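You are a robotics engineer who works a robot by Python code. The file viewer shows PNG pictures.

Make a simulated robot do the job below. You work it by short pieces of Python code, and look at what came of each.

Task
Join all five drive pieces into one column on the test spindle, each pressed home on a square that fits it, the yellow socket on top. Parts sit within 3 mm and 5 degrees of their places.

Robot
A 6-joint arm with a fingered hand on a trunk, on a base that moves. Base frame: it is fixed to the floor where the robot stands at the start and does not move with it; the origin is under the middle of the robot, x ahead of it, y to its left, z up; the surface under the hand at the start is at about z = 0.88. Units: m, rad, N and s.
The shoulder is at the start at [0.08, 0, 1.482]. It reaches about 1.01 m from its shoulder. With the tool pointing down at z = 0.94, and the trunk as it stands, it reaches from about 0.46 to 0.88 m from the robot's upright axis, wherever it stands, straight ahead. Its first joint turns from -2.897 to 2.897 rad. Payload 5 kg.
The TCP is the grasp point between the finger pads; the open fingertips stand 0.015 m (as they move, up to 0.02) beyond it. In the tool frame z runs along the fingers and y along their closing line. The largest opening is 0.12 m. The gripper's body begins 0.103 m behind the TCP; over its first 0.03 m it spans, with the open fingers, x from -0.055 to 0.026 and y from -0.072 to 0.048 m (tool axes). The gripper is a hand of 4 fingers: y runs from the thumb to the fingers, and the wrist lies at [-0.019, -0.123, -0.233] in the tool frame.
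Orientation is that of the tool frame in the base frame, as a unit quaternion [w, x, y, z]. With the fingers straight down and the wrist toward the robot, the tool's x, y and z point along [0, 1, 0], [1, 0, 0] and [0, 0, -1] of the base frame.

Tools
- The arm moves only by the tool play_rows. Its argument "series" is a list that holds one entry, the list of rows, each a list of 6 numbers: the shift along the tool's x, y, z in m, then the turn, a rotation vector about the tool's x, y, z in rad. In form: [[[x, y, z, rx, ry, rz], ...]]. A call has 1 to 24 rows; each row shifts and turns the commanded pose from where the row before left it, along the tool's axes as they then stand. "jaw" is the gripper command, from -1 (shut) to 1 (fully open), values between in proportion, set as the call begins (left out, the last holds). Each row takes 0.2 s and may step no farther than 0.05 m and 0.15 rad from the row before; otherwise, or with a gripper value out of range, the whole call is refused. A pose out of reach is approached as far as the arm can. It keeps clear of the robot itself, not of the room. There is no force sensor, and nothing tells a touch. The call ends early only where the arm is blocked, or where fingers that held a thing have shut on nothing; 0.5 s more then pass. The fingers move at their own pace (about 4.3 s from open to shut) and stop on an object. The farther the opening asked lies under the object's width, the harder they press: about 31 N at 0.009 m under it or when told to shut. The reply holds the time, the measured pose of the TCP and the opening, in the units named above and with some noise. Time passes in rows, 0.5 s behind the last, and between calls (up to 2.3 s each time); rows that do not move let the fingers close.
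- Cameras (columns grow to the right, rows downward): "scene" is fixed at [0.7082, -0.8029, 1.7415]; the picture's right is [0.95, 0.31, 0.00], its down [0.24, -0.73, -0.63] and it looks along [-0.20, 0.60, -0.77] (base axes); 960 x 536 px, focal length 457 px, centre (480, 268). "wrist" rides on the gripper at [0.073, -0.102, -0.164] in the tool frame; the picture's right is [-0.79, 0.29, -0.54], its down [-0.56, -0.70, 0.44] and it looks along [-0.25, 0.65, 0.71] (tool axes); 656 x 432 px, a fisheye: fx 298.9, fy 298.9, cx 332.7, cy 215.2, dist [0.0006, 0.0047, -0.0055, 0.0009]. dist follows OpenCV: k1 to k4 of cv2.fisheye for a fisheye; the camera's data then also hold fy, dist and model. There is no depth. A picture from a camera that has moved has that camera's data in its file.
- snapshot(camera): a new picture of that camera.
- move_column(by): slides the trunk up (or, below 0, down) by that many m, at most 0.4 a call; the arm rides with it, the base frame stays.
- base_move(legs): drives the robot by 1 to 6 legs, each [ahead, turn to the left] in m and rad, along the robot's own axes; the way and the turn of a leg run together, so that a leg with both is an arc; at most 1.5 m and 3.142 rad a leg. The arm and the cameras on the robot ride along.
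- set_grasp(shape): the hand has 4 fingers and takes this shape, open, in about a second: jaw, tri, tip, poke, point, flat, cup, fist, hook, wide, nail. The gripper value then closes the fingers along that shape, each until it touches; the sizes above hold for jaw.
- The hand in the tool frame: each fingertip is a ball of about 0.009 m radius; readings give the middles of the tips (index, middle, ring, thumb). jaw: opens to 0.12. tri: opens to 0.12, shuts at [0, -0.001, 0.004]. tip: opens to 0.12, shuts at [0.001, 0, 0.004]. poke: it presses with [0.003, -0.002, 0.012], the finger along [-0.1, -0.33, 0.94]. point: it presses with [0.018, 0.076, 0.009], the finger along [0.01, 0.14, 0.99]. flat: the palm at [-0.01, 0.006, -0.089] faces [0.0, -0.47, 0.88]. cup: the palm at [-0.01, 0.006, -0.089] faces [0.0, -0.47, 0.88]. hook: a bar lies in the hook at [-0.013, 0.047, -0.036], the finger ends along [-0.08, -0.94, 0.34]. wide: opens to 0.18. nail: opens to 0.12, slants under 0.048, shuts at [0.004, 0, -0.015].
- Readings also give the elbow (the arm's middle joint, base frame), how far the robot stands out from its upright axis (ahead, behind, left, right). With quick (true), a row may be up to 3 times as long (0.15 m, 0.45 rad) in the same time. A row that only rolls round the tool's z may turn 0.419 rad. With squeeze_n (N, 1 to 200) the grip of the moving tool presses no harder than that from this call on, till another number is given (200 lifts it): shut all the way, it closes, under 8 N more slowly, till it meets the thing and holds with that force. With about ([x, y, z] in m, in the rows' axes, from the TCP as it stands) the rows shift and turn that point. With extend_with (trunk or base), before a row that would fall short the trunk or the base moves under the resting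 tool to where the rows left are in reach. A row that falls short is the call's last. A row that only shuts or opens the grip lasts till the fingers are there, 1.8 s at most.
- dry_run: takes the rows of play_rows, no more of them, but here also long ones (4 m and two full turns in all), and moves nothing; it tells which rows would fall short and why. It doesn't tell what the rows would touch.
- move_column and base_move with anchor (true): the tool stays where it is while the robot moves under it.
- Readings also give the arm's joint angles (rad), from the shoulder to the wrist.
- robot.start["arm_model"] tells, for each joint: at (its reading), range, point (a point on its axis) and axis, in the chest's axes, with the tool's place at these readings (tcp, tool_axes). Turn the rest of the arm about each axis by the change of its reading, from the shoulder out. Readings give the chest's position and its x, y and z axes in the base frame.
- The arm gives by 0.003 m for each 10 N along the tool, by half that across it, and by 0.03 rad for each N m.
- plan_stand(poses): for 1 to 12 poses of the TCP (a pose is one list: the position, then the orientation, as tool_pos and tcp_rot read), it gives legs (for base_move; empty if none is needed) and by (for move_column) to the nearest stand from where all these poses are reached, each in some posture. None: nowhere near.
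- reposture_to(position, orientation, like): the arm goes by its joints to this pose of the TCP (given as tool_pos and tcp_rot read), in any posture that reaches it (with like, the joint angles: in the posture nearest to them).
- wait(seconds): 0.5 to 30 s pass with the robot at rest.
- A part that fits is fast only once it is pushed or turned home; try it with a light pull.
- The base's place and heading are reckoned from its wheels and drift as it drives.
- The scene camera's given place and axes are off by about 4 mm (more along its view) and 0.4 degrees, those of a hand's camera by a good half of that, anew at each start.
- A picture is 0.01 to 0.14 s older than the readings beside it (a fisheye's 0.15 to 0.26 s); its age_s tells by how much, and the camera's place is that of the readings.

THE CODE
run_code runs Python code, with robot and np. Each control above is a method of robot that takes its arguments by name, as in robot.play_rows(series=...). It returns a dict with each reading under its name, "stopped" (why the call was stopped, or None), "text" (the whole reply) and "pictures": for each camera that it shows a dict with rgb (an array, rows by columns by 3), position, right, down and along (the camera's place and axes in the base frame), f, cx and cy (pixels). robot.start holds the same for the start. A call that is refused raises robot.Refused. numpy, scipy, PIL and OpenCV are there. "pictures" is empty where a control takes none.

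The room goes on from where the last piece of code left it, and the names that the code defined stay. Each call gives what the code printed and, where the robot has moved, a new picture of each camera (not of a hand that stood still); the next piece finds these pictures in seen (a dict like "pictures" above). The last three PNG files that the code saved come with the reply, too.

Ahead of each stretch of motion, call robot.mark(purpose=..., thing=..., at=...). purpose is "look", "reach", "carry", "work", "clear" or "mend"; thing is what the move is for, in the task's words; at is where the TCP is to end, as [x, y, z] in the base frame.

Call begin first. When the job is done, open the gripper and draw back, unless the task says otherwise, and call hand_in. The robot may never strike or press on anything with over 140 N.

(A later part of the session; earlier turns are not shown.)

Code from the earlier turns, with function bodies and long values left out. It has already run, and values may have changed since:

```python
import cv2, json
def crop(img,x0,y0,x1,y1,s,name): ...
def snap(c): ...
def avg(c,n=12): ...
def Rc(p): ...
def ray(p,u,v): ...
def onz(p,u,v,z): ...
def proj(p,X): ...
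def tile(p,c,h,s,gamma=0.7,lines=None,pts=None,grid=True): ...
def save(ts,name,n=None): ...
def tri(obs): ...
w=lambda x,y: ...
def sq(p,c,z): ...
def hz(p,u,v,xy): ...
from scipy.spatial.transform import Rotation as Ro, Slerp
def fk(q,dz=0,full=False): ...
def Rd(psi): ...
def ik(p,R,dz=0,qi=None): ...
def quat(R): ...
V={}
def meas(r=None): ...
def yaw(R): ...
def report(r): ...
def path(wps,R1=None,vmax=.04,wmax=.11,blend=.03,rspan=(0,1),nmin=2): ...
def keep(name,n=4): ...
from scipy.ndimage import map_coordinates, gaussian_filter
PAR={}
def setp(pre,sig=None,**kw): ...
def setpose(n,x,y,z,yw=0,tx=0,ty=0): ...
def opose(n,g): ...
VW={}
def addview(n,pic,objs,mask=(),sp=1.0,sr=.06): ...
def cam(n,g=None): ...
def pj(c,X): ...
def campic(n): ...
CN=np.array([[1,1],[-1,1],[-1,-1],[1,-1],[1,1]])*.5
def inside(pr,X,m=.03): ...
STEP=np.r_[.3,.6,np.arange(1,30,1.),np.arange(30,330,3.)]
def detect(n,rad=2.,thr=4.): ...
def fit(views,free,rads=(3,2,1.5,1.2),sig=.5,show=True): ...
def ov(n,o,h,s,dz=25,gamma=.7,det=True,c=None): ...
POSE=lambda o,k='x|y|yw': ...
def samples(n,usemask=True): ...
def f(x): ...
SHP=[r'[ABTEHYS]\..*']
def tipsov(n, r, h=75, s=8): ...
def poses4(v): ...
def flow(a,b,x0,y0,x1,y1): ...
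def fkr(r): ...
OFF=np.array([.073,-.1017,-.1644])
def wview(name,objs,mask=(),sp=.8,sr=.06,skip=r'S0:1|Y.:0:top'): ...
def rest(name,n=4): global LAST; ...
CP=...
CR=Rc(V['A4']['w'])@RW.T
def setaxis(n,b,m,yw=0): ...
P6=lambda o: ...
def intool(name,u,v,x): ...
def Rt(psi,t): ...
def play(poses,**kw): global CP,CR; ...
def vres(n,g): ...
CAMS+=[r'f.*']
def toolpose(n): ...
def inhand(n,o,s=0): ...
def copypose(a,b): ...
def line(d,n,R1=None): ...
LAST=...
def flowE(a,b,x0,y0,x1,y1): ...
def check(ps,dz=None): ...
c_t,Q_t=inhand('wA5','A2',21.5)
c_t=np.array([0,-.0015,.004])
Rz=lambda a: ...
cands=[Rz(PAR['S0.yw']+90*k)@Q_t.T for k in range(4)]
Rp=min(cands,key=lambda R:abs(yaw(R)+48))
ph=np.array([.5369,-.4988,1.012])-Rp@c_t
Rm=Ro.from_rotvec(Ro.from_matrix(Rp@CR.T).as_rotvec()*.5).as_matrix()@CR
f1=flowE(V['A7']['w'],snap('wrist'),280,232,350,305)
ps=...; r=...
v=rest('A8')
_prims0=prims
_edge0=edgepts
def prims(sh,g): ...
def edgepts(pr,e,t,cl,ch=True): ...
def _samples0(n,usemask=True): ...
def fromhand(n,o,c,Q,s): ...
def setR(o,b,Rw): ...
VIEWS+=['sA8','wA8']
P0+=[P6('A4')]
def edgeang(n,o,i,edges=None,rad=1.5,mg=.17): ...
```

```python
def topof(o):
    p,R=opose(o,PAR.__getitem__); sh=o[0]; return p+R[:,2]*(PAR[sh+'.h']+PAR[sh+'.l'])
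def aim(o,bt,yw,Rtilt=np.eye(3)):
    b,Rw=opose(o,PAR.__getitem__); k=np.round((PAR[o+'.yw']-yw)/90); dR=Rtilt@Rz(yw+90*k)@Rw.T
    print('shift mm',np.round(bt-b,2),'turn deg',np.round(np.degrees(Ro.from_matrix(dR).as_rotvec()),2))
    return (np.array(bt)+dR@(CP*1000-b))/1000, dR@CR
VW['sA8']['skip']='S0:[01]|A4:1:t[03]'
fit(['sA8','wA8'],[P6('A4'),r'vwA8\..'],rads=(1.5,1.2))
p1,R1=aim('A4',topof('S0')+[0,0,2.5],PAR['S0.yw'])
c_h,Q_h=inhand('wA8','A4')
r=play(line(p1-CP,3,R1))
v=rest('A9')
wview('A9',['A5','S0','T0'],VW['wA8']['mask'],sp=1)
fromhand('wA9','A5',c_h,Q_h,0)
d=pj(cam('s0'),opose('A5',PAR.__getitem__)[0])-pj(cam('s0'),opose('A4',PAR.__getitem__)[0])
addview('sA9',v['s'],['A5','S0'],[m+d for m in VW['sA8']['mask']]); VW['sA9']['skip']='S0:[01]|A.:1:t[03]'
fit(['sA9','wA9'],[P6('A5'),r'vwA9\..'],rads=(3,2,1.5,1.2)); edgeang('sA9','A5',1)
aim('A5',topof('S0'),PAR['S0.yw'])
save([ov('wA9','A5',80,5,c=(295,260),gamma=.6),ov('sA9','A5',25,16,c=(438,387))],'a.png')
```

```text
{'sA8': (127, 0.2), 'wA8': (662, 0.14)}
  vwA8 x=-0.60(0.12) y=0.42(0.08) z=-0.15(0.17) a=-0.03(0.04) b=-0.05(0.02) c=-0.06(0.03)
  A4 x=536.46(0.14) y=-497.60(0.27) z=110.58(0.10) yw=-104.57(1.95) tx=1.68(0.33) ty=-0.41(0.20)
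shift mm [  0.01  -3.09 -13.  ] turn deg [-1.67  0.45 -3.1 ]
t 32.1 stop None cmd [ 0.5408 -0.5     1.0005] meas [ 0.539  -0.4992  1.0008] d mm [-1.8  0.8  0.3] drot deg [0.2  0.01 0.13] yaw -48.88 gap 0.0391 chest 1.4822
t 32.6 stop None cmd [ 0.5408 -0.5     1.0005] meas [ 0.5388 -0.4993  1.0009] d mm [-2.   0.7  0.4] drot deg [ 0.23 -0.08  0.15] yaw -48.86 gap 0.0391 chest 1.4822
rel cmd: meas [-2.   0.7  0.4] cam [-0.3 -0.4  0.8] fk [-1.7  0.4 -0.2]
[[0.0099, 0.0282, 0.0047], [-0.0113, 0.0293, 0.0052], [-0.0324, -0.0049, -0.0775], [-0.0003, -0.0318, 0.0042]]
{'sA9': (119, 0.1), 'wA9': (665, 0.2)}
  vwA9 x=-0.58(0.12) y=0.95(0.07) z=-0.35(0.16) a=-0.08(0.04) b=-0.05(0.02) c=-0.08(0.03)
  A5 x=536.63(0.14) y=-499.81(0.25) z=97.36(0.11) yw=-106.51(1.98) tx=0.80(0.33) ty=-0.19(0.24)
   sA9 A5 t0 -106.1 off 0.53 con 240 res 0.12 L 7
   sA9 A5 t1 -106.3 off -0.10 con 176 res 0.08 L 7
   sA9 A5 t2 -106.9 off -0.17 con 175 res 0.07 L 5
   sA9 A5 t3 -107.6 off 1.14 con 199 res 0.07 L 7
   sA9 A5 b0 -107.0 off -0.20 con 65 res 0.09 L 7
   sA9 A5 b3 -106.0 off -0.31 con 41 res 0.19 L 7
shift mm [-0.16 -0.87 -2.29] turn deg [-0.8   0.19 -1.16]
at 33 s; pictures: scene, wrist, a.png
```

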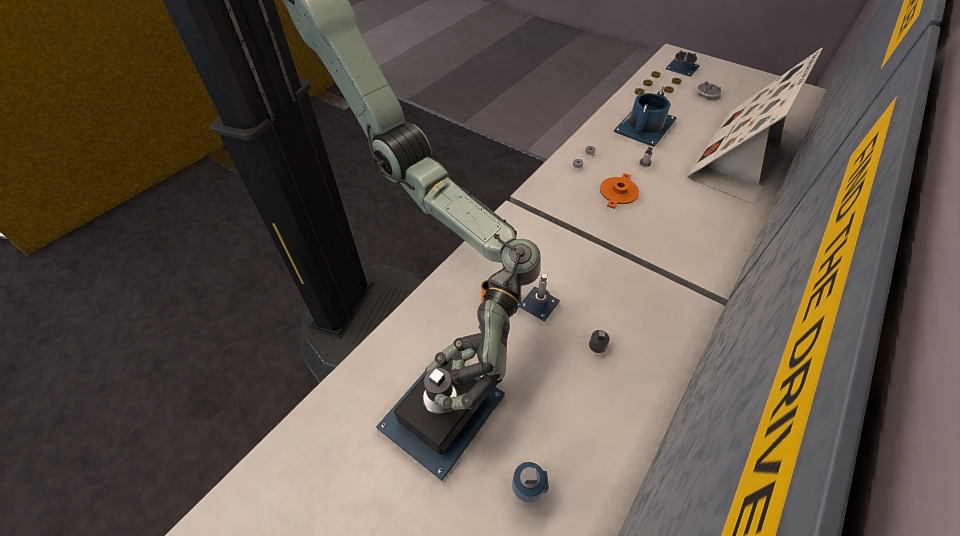

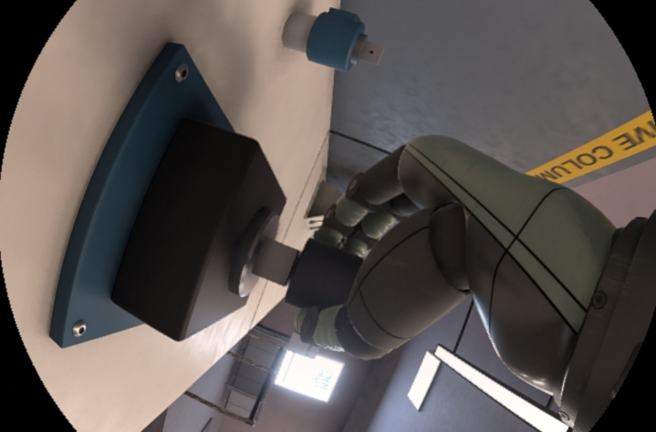

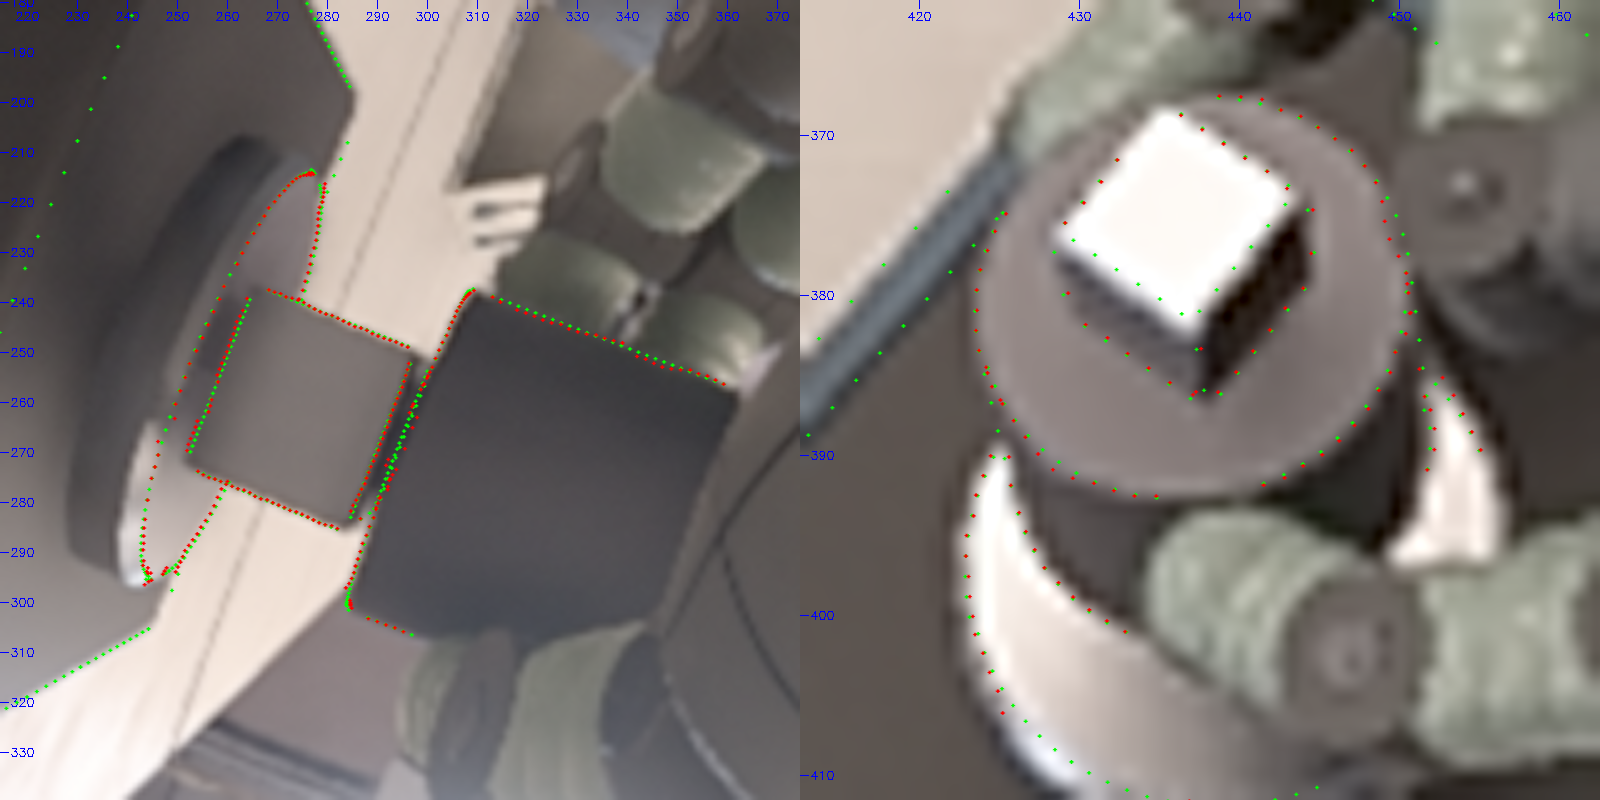

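```python
p1,R1=aim('A5',topof('S0')+[0,0,1],PAR['S0.yw'])
robot.mark(purpose='work',thing='big black adapter (drive piece): press onto the test spindle',at=[round(float(x),4) for x in p1-[0,0,.024]])
r=play([(p1,R1)]+[(p1-[0,0,.0015*k],R1) for k in range(1,5)])
v=rest('A10')
print(flowE(V['A9']['w'],v['w'],300,228,362,268))
save([tile(V['A9']['w'],(295,265),70,5),tile(v['w'],(295,265),70,5)],'a.png')
```

```text
shift mm [-0.16 -0.87 -1.29] turn deg [-0.8   0.19 -1.16]
t 33.9 stop None cmd [ 0.5407 -0.5006  0.9932] meas [ 0.5402 -0.5002  0.9939] d mm [-0.5  0.4  0.7] drot deg [0.07 0.07 0.09] yaw -50.08 gap 0.0391 chest 1.4822
t 34.4 stop None cmd [ 0.5407 -0.5006  0.9932] meas [ 0.5403 -0.5003  0.9939] d mm [-0.4  0.3  0.7] drot deg [ 0.13 -0.08  0.08] yaw -50.09 gap 0.0391 chest 1.4822
rel cmd: meas [-0.4  0.3  0.7] cam [-0.6 -0.7  0.6] fk [-2.3  0.2 -0.3]
[[0.0099, 0.0282, 0.0047], [-0.0105, 0.028, 0.0047], [-0.0324, -0.0049, -0.0775], [0.0013, -0.0329, 0.0036]]
(array([-0.53, -0.11]), 1.01, 0.96)
at 34 s; pictures: scene, wrist, a.png
```

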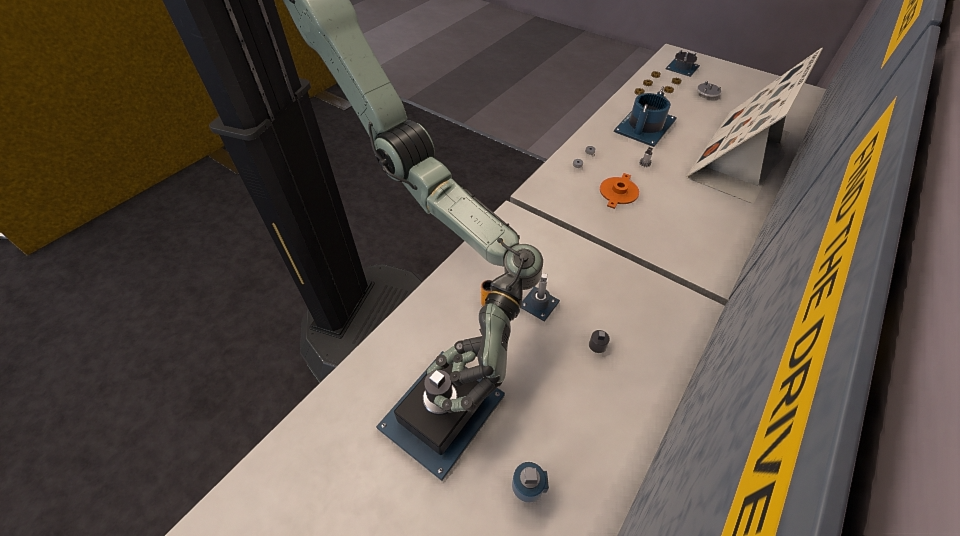

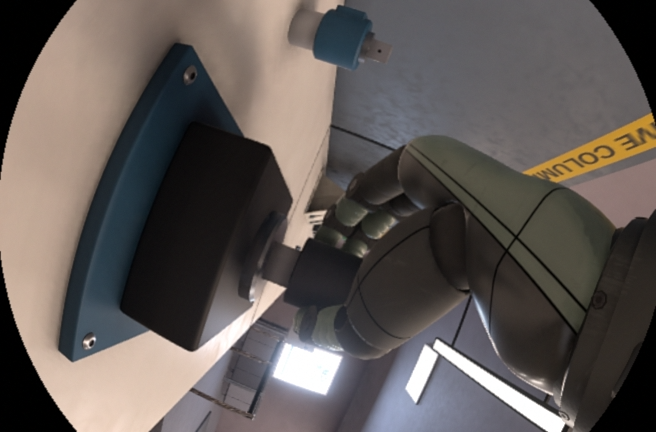

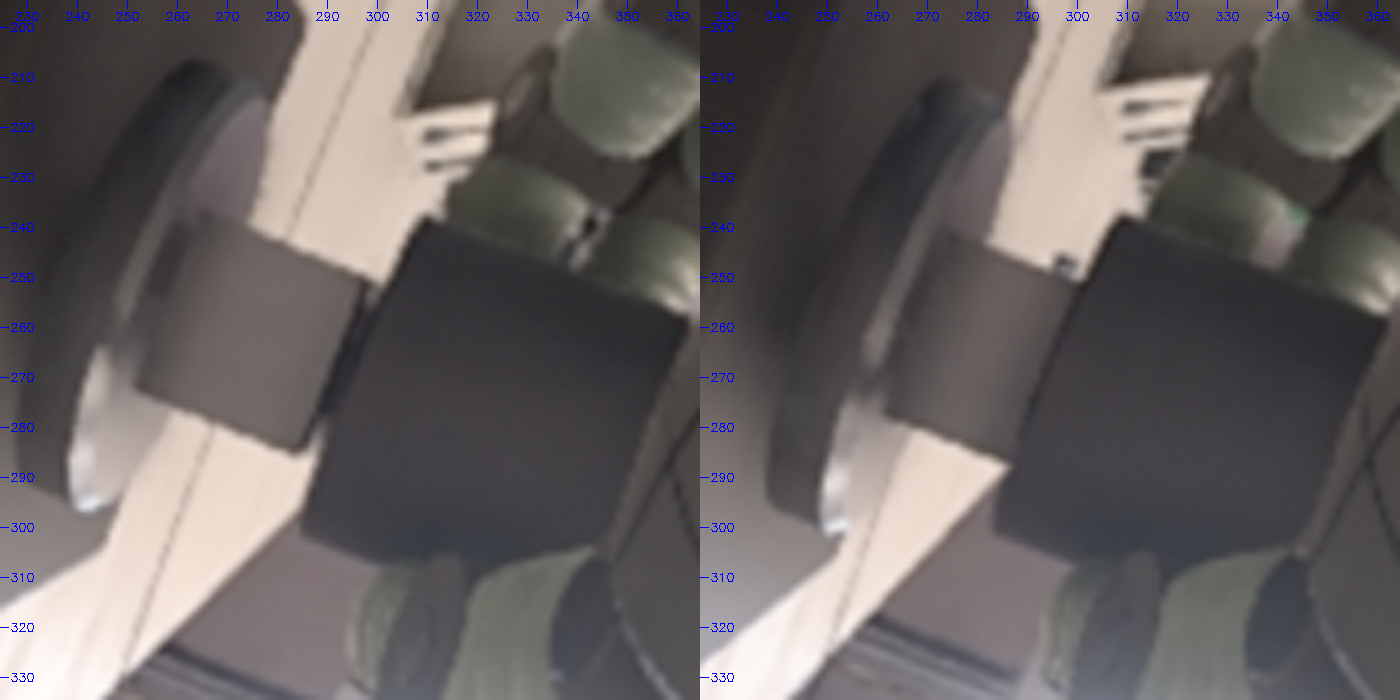

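```python
r=play(line([0,0,-.0205],9),squeeze_n=20)
v=rest('A11')
print(flowE(V['A10']['w'],v['w'],300,228,362,268))
def refit(name,o,prevname,prevo,fixed,rads=(3,2,1.5,1.2),dz=0):
    c_h,Q_h=inhand('w'+prevname,prevo)
    wview(name,[o]+fixed,VW['w'+prevname]['mask'],sp=1,skip=VW['w'+prevname]['skip']); fromhand('w'+name,o,c_h,Q_h,0); PAR[o+'.z']+=dz
    d=pj(cam('s0'),opose(o,PAR.__getitem__)[0])-pj(cam('s0'),opose(prevo,PAR.__getitem__)[0])
    addview('s'+name,V[name]['s'],[o]+fixed,[m+d for m in VW['s'+prevname]['mask']]); VW['s'+name]['skip']=VW['s'+prevname]['skip']
    fit(['s'+name,'w'+name],[P6(o),r'vw%s\..'%name],rads=rads)
refit('A11','A6','A9','A5',['S0','T0']); print('seat z',PAR['S.h'])
save([ov('wA11','A6',70,5,c=(305,265),gamma=.6),ov('sA11','A6',25,14,c=(438,390))],'a.png')
save([tile(v['w'],(305,265),60,8,gamma=.5)],'b.png')
```

```text
t 36.5 stop None cmd [ 0.5407 -0.5006  0.9727] meas [ 0.5396 -0.5014  0.9755] d mm [-1.1 -0.8  2.8] drot deg [-0.08  0.02  0.06] yaw -50.10 gap 0.0386 chest 1.4828
t 37.0 stop None cmd [ 0.5407 -0.5006  0.9727] meas [ 0.5397 -0.5014  0.9753] d mm [-1.  -0.8  2.6] drot deg [-0.08  0.02  0.06] yaw -50.10 gap 0.0386 chest 1.4827
rel cmd: meas [-1.  -0.8  2.6] cam [-0.3 -0.1  4.1] fk [-1.4 -0.3  1.8]
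[[0.0115, 0.0265, 0.005], [-0.0122, 0.0279, 0.0048], [-0.0324, -0.0049, -0.0775], [-0.0009, -0.0321, 0.0039]]
(array([ 1.06, -0.06]), 2.4, 0.64)
{'sA11': (355, 0.13), 'wA11': (439, 0.25)}
  vwA11 x=-0.53(0.18) y=-0.63(0.12) z=1.41(0.18) a=-0.09(0.05) b=-0.08(0.03) c=0.15(0.03)
  A6 x=536.92(0.22) y=-501.52(0.35) z=76.87(0.36) yw=-107.21(2.02) tx=0.96(0.51) ty=1.10(0.40)
seat z 71.76825071193399
at 37 s; pictures: scene, wrist, a.png, b.png
```

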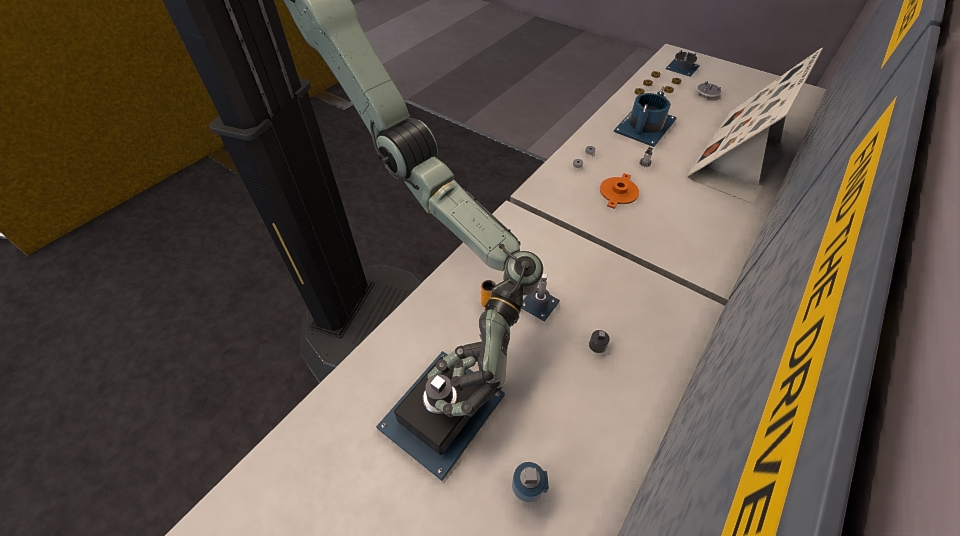

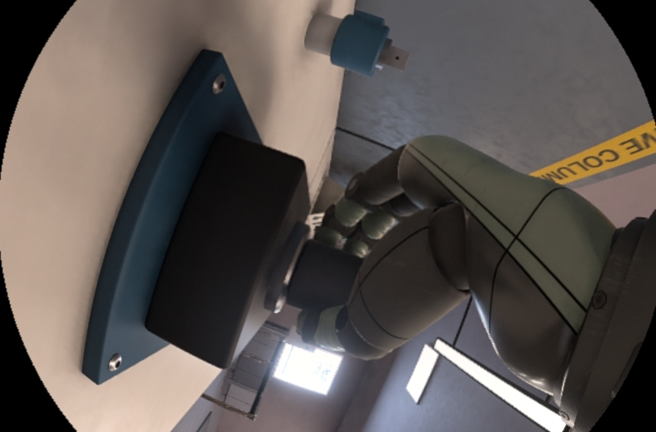

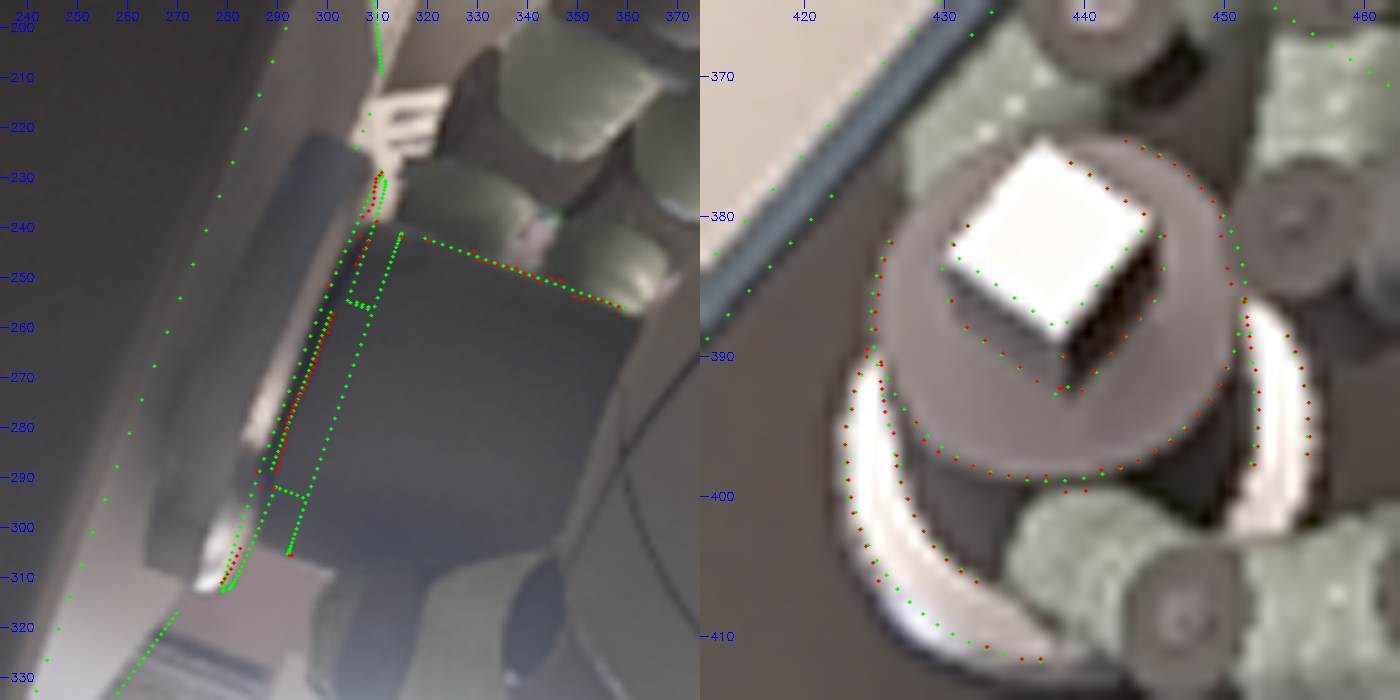

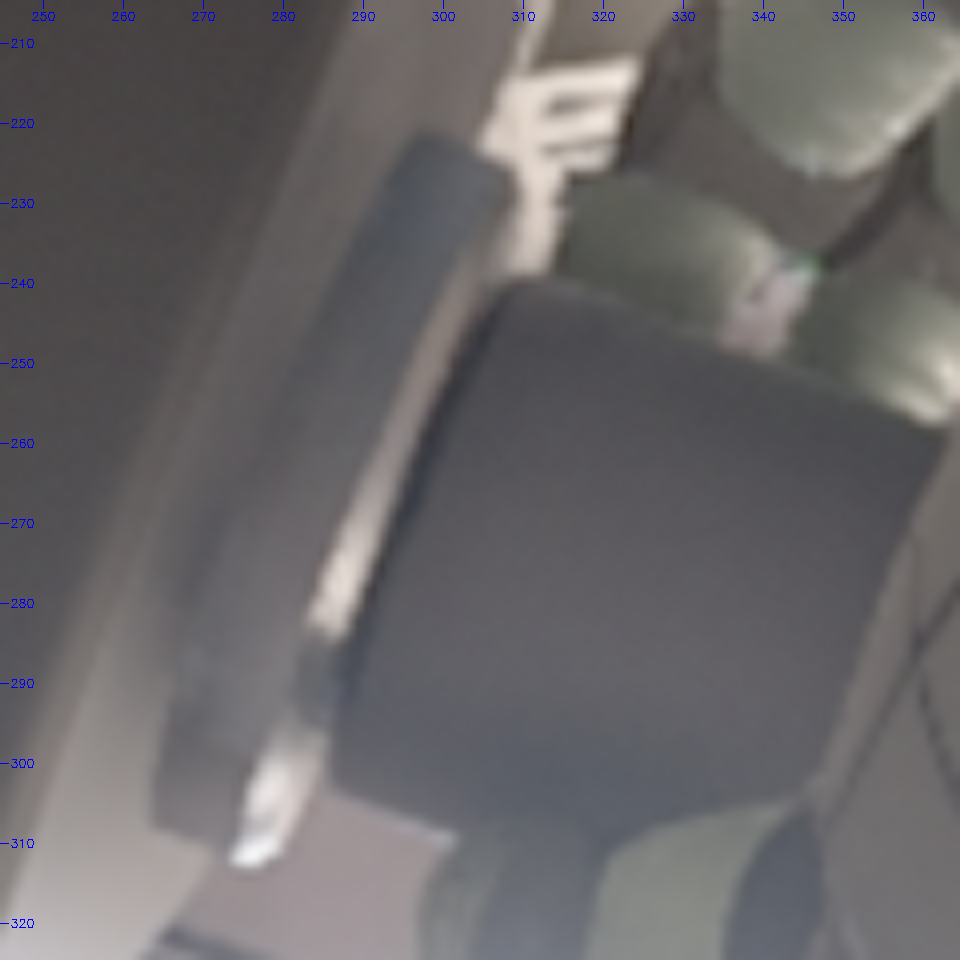

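```python
r=play(line([0,.0007,-.004],3),squeeze_n=30)
v=rest('A12')
print('scene',flow(V['A11']['s'],v['s'],428,373,447,395),'px per mm z',pj(cam('s0'),[536,-500,1011])-pj(cam('s0'),[536,-500,1010]))
print('disc',flow(V['A11']['w'],v['w'],255,295,281,320),'piece',flow(V['A11']['w'],v['w'],283,294,298,312))
save([tile(V[k]['w'],(305,275),55,7,gamma=.5) for k in('A11','A12')],'b.png')
```

```text
t 37.7 stop None cmd [ 0.5407 -0.4999  0.9687] meas [ 0.5403 -0.5     0.9747] d mm [-0.4 -0.1  6. ] drot deg [-0.38 -0.36  0.09] yaw -50.08 gap 0.036 chest 1.4828
t 38.2 stop None cmd [ 0.5407 -0.4999  0.9687] meas [ 0.5403 -0.5     0.9746] d mm [-0.4 -0.1  5.9] drot deg [-0.38 -0.36  0.09] yaw -50.08 gap 0.0358 chest 1.4827
rel cmd: meas [-0.4 -0.1  5.9] cam [-0.7  0.4  6.3] fk [-1.2 -0.1  3.9]
[[0.011, 0.028, 0.0053], [-0.0116, 0.0284, 0.0057], [-0.0324, -0.0049, -0.0775], [-0.0014, -0.0323, 0.0032]]
scene (array([-0.23,  0.04]), 0.992) px per mm z [-0.0405 -0.2531]
disc (array([2.6 , 0.55]), 0.987) piece (array([1.06, 0.39]), 0.96)
at 38 s; pictures: scene, wrist, b.png
```

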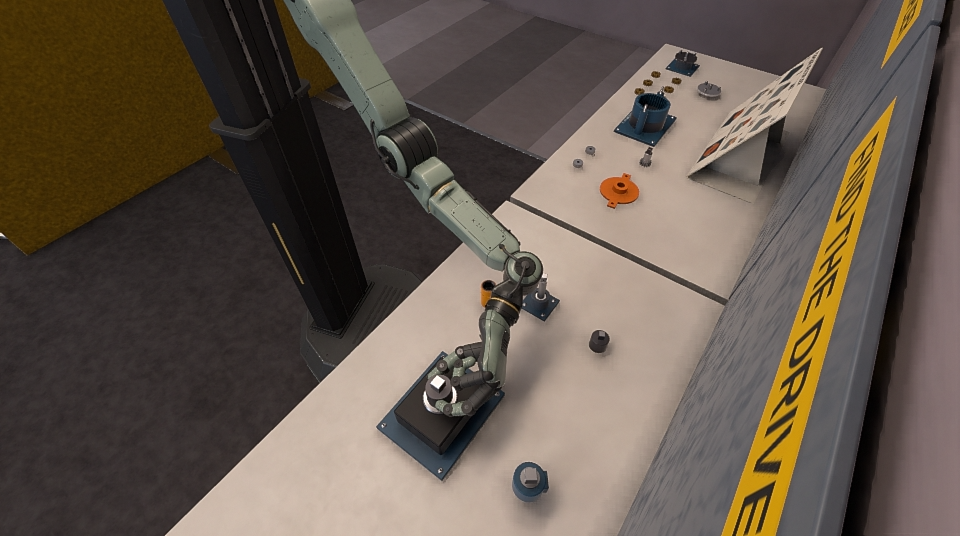

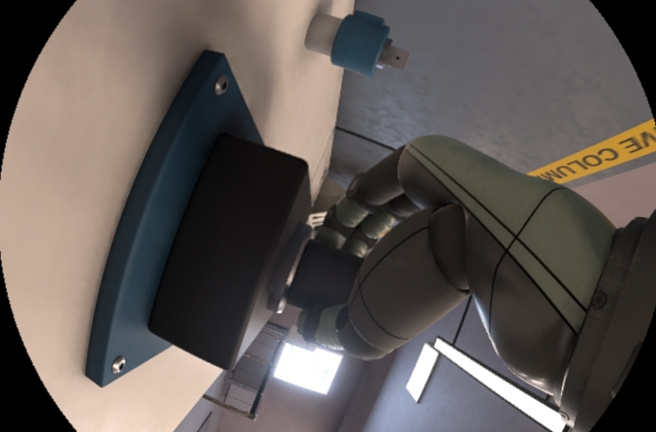

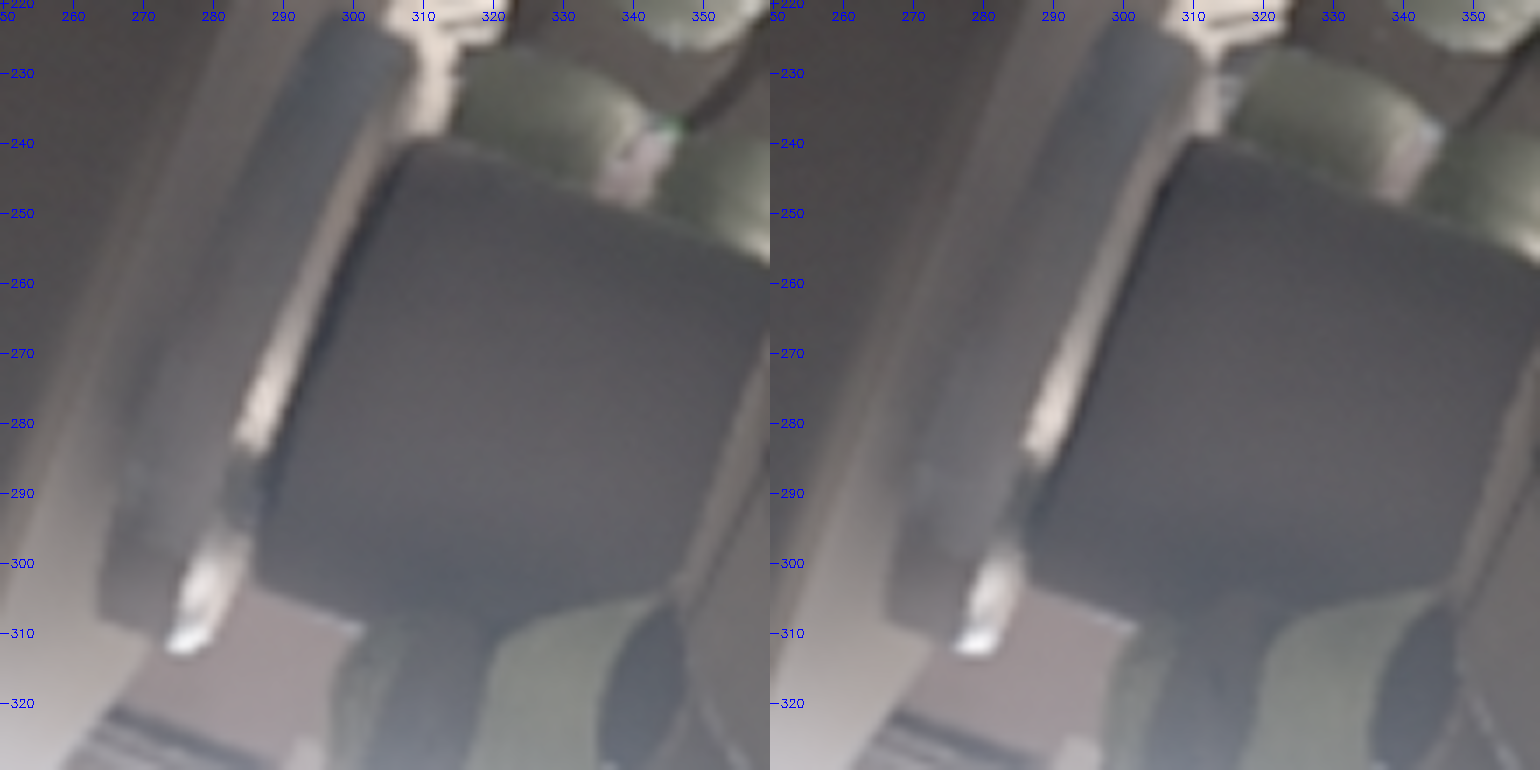

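```python
robot.mark(purpose='work',thing='big black adapter (drive piece): light pull to check',at=[0.5407,-0.4999,0.9777])
r=play(line([0,0,.009],3),squeeze_n=20)
v=rest('A13')
print('scene',flow(V['A12']['s'],v['s'],428,373,447,395))
print('disc',flow(V['A12']['w'],v['w'],258,295,284,320),'piece',flow(V['A12']['w'],v['w'],287,294,298,312))
save([tile(V[k]['w'],(305,275),55,7,gamma=.5) for k in('A12','A13')],'b.png')
```

```text
t 39.3 stop None cmd [ 0.5407 -0.4999  0.9777] meas [ 0.5385 -0.5007  0.975 ] d mm [-2.2 -0.8 -2.7] drot deg [0.32 0.06 0.23] yaw -49.94 gap 0.0364 chest 1.4826
t 39.8 stop None cmd [ 0.5407 -0.4999  0.9777] meas [ 0.5387 -0.5009  0.975 ] d mm [-2.  -1.  -2.7] drot deg [0.32 0.06 0.23] yaw -49.94 gap 0.0369 chest 1.4827
rel cmd: meas [-2.  -1.  -2.7] cam [-1.8 -1.8 -1.6] fk [-2.4  0.2 -1.8]
[[0.0125, 0.0283, 0.0049], [-0.0099, 0.028, 0.0046], [-0.0324, -0.0049, -0.0775], [0.002, -0.0319, 0.0043]]
scene (array([ 0.01, -0.02]), 0.999)
disc (array([-3.42, -1.97]), 0.981) piece (array([-3.09, -1.45]), 0.996)
at 40 s; pictures: scene, wrist, b.png
```

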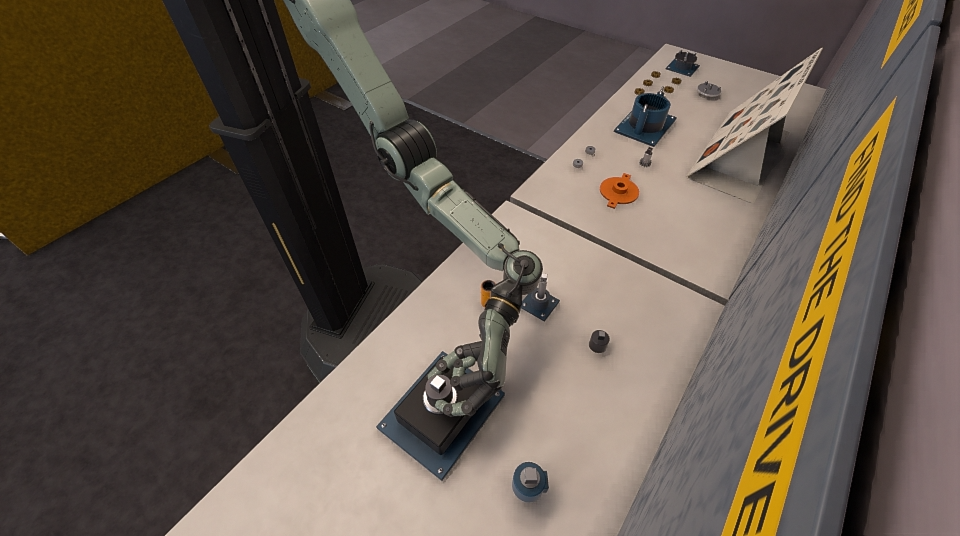

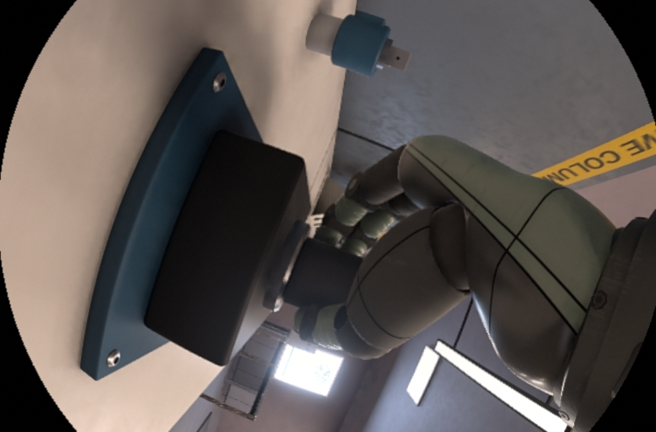

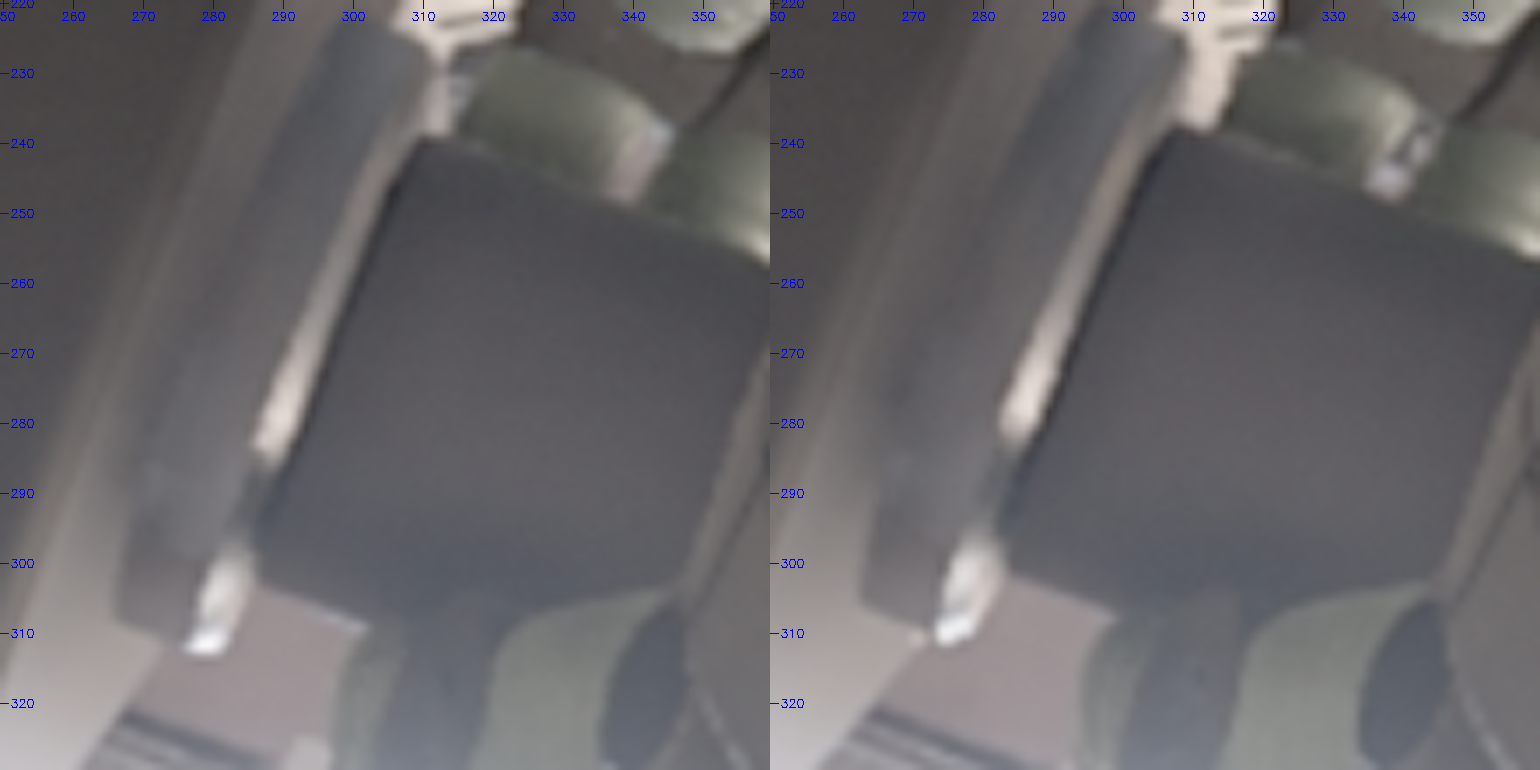

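```python
BAK=dict(PAR)
addview('sA2',V['A2']['s'],['A1'],[[(500,200),(560,200),(560,265),(531,265),(531,251),(500,251)]])
fit(['wA2','sA2'],[P6('A1')],rads=(1.5,1.2)); print(inhand('wA2','A1'))
PAR.update(BAK)
print(flow(V['A1']['s'],V['A2']['s'],513,252,530,267))
def grasp(c,psi,beta,ct=(0,-.001,.004)):
    R=Rt(psi,-beta); return np.array(c)-R@ct,R
cT=[.7284,-.5856,.929]
for dz in(-.2,-.25,-.3,-.35):
    for b in(-15,0,10,20):
        print(dz,b,[(psi,round(float(ik(*grasp(cT,psi,b),dz)[1]),2)) for psi in (-70,-60,-55,-50,-45)])
cs=campic('s0'); print([onz(cs,*u,880) for u in[(507,201),(167,535),(725,305),(620,535)]])
print([onz(cs,*u,0) for u in[(301,340),(320,378),(345,268),(385,264),(420,281)]])
```

```text
{'wA2': (303, 0.1), 'sA2': (22, 0.13)}
  A1 x=590.58(0.18) y=-58.81(0.13) z=-0.68(0.31) yw=-19.70(0.48) tx=0.57(0.15) ty=0.27(0.17)
(array([-1.156 ,  2.4653, 31.8683]), array([[-0.0827,  0.9965, -0.0073],
       [ 0.9965,  0.0828,  0.0059],
       [ 0.0065, -0.0068, -1.    ]]))
(array([-0.51, -0.33]), 0.991)
-0.2 -15 [(-70, 0.52), (-60, 0.42), (-55, 0.27), (-50, -9.0), (-45, -9.0)]
-0.2 0 [(-70, -9.0), (-60, -9.0), (-55, -9.0), (-50, -9.0), (-45, -9.0)]
-0.2 10 [(-70, -9.0), (-60, -9.0), (-55, -9.0), (-50, -9.0), (-45, -9.0)]
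-0.2 20 [(-70, -9.0), (-60, -9.0), (-55, -9.0), (-50, -9.0), (-45, -9.0)]
-0.25 -15 [(-70, 0.61), (-60, 0.54), (-55, 0.47), (-50, 0.32), (-45, -9.0)]
-0.25 0 [(-70, -9.0), (-60, -9.0), (-55, -9.0), (-50, -9.0), (-45, -9.0)]
-0.25 10 [(-70, -9.0), (-60, -9.0), (-55, -9.0), (-50, -9.0), (-45, -9.0)]
-0.25 20 [(-70, -9.0), (-60, -9.0), (-55, -9.0), (-50, -9.0), (-45, -9.0)]
-0.3 -15 [(-70, 0.66), (-60, 0.59), (-55, 0.53), (-50, 0.42), (-45, -9.0)]
-0.3 0 [(-70, -9.0), (-60, -9.0), (-55, 0.21), (-50, 0.24), (-45, -9.0)]
-0.3 10 [(-70, -9.0), (-60, -9.0), (-55, -9.0), (-50, -9.0), (-45, -9.0)]
-0.3 20 [(-70, -9.0), (-60, -9.0), (-55, -9.0), (-50, -9.0), (-45, -9.0)]
-0.35 -15 [(-70, 0.66), (-60, 0.6), (-55, 0.53), (-50, 0.43), (-45, -9.0)]
-0.35 0 [(-70, -9.0), (-60, -9.0), (-55, -9.0), (-50, 0.17), (-45, -9.0)]
-0.35 10 [(-70, -9.0), (-60, -9.0), (-55, -9.0), (-50, -9.0), (-45, -9.0)]
-0.35 20 [(-70, -9.0), (-60, -9.0), (-55, -9.0), (-50, -9.0), (-45, -9.0)]
[array([489.2562, 118.5016, 880.    ]), array([ 180.1819, -842.4773,  880.    ]), array([1064.5448,  -60.1427,  880.    ]), array([ 894.9862, -604.9042,  880.    ])]
[array([-345.2851,  -86.6756,    0.    ]), array([-172.3499, -218.0896,    0.    ]), array([-362.6427,  336.0772,    0.    ]), array([-186.5364,  421.8777,    0.    ]), array([ 20.6237, 378.505 ,   0.    ])]
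at 40 s; pictures: none, as the robot has not moved
```

```python
print('thumb IP',intool('A8',438,353,2),'thumb tip',intool('A8',427,364,0),'mid DIP',intool('A8',447.5,397.5,-12),'mid tip',intool('A8',438.5,393.5,-11.5),'mid PIP',intool('A8',467,394,-12),'ring PIP',intool('A8',453.5,368,-34))
for b in(-15,-20,-25):
  for psi in(-70,-62,-55):
    print(b,psi,'pick',[round(float(ik(*grasp(cT,psi,b),dz)[1]),2) for dz in(-.12,-.15,-.18,-.2)],
      'hover',[round(float(ik(*grasp([.5365,-.5,1.09],psi-36.3,b),dz)[1]),2) for dz in(0,-.05,-.1,-.15,-.2)],
      'hover+90',[round(float(ik(*grasp([.5365,-.5,1.09],psi+53.7,b),dz)[1]),2) for dz in(0,-.05,-.1,-.15,-.2)])
save([tile(V['A8']['s'],(460,365),50,10)],'a.png')
```

```text
thumb IP [  2.     -47.4097 -16.5339] thumb tip [  0.     -39.8382   9.5402] mid DIP [-12.      39.7447  -2.3463] mid tip [-11.5     24.7835   8.9901] mid PIP [-12.      53.0647 -34.5138] ring PIP [-34.      11.0862 -38.2773]
-15 -70 pick [-9.0, 0.25, 0.45, 0.52] hover [0.37, 0.27, 0.17, 0.08, 0.01] hover+90 [0.38, 0.3, 0.21, 0.14, 0.08]
-15 -62 pick [-9.0, -9.0, 0.36, 0.45] hover [0.41, 0.31, 0.2, 0.11, 0.03] hover+90 [0.35, 0.26, 0.19, 0.12, 0.06]
-15 -55 pick [-9.0, -9.0, -9.0, 0.27] hover [0.45, 0.33, 0.23, 0.13, 0.04] hover+90 [0.32, 0.24, 0.16, 0.1, 0.04]
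-20 -70 pick [-9.0, 0.44, 0.56, 0.61] hover [0.42, 0.32, 0.22, 0.12, 0.04] hover+90 [0.38, 0.29, 0.22, 0.15, 0.09]
-20 -62 pick [-9.0, 0.21, 0.45, 0.52] hover [0.47, 0.36, 0.25, 0.15, 0.06] hover+90 [0.35, 0.26, 0.19, 0.12, 0.07]
-20 -55 pick [-9.0, -9.0, -9.0, 0.33] hover [0.5, 0.38, 0.27, 0.17, 0.08] hover+90 [0.32, 0.24, 0.16, 0.1, 0.05]
-25 -70 pick [0.36, 0.53, 0.63, 0.68] hover [0.49, 0.38, 0.27, 0.17, 0.08] hover+90 [0.38, 0.3, 0.22, 0.16, 0.1]
-25 -62 pick [-9.0, 0.33, 0.5, 0.56] hover [0.53, 0.41, 0.3, 0.2, 0.1] hover+90 [0.35, 0.26, 0.19, 0.13, 0.08]
-25 -55 pick [-9.0, -9.0, -9.0, 0.34] hover [0.56, 0.44, 0.32, 0.21, 0.11] hover+90 [0.33, 0.24, 0.17, 0.11, 0.06]
at 40 s; pictures: a.png
```

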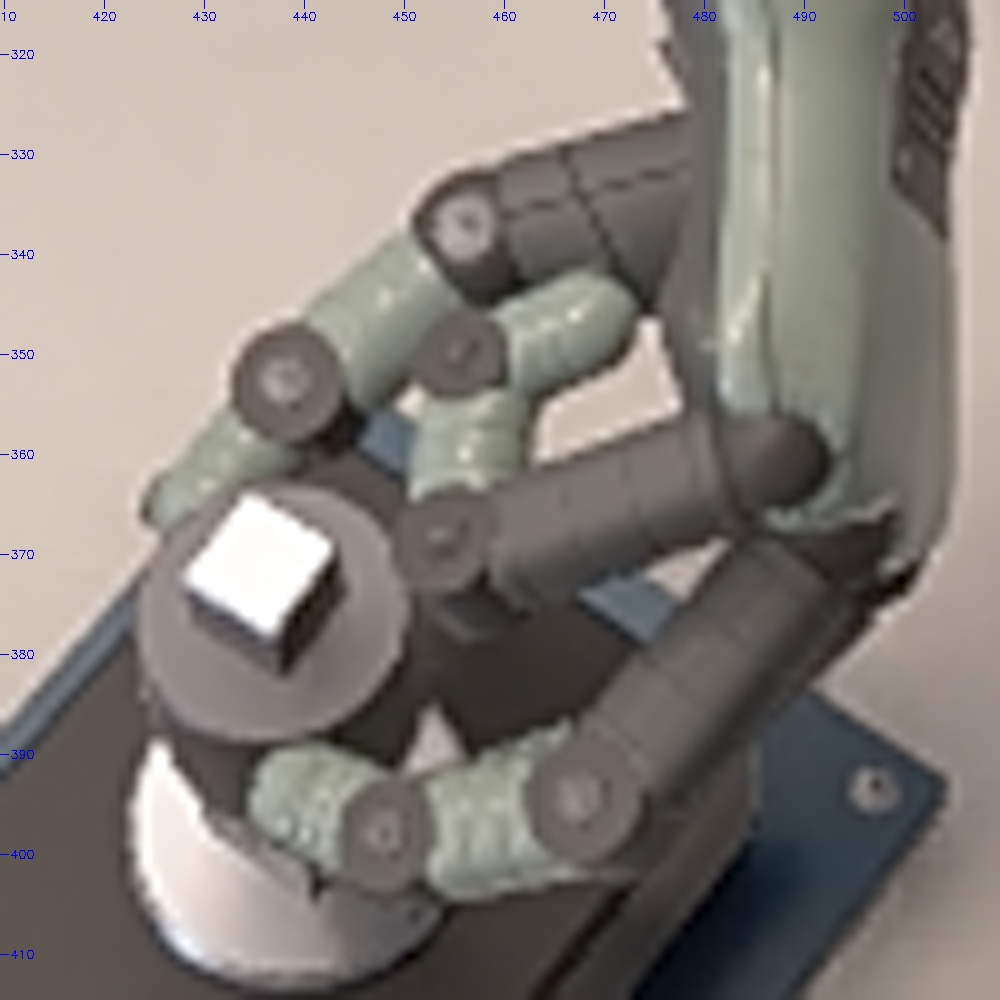

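```python
cT=np.array([PAR['T0.x'],PAR['T0.y'],PAR['tab.z']+47])/1000
pg,Rg=grasp(cT,-70,-20,(0,-.0005,.005))
robot.mark(purpose='clear',thing='big black adapter (drive piece)',at=[0.545,-0.496,1.07])
r=play([(CP-[0,0,.002],CR)]*3,jaw=0.4)
robot.mark(purpose='reach',thing='blue drive piece',at=[round(float(x),4) for x in pg])
ps=path([CP+[.004,.004,.12],pg+[0,0,.16]],Rg,vmax=.03,wmax=.13,blend=.06,rspan=(.2,1))
assert check(ps)>.1
r=play(ps)
v=rest('T0')
crop(v['w']['rgb'],0,0,656,432,2,'a.png')
```

```text
t 40.8 stop None cmd [ 0.5407 -0.4999  0.9757] meas [ 0.5391 -0.4983  0.9765] d mm [-1.6  1.6  0.8] drot deg [0.01 0.05 0.  ] yaw -50.16 gap 0.0514 chest 1.4829
rows 18 margin 0.50 max dq 0.12 lowest cam/wrist/elbow [0.966  1.0756 1.1707]
t 45.0 stop None cmd [ 0.7269 -0.5867  1.0915] meas [ 0.7246 -0.5877  1.0929] d mm [-2.3 -1.   1.4] drot deg [ 0.43 -0.26 -0.29] yaw -70.29 gap 0.0824 chest 1.4829
t 45.5 stop None cmd [ 0.7269 -0.5867  1.0915] meas [ 0.7246 -0.5876  1.0925] d mm [-2.3 -0.9  1. ] drot deg [ 0.28 -0.17 -0.2 ] yaw -70.20 gap 0.0824 chest 1.4829
rel cmd: meas [-2.3 -0.9  1. ] cam [-0.6 -0.2  0.2] fk [-2.3 -0.3  0.4]
[[0.0118, 0.0516, 0.0047], [-0.0117, 0.051, 0.0047], [-0.0328, -0.0079, -0.0662], [-0.0007, -0.0523, 0.0028]]
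at 45 s; pictures: scene, wrist, a.png
```

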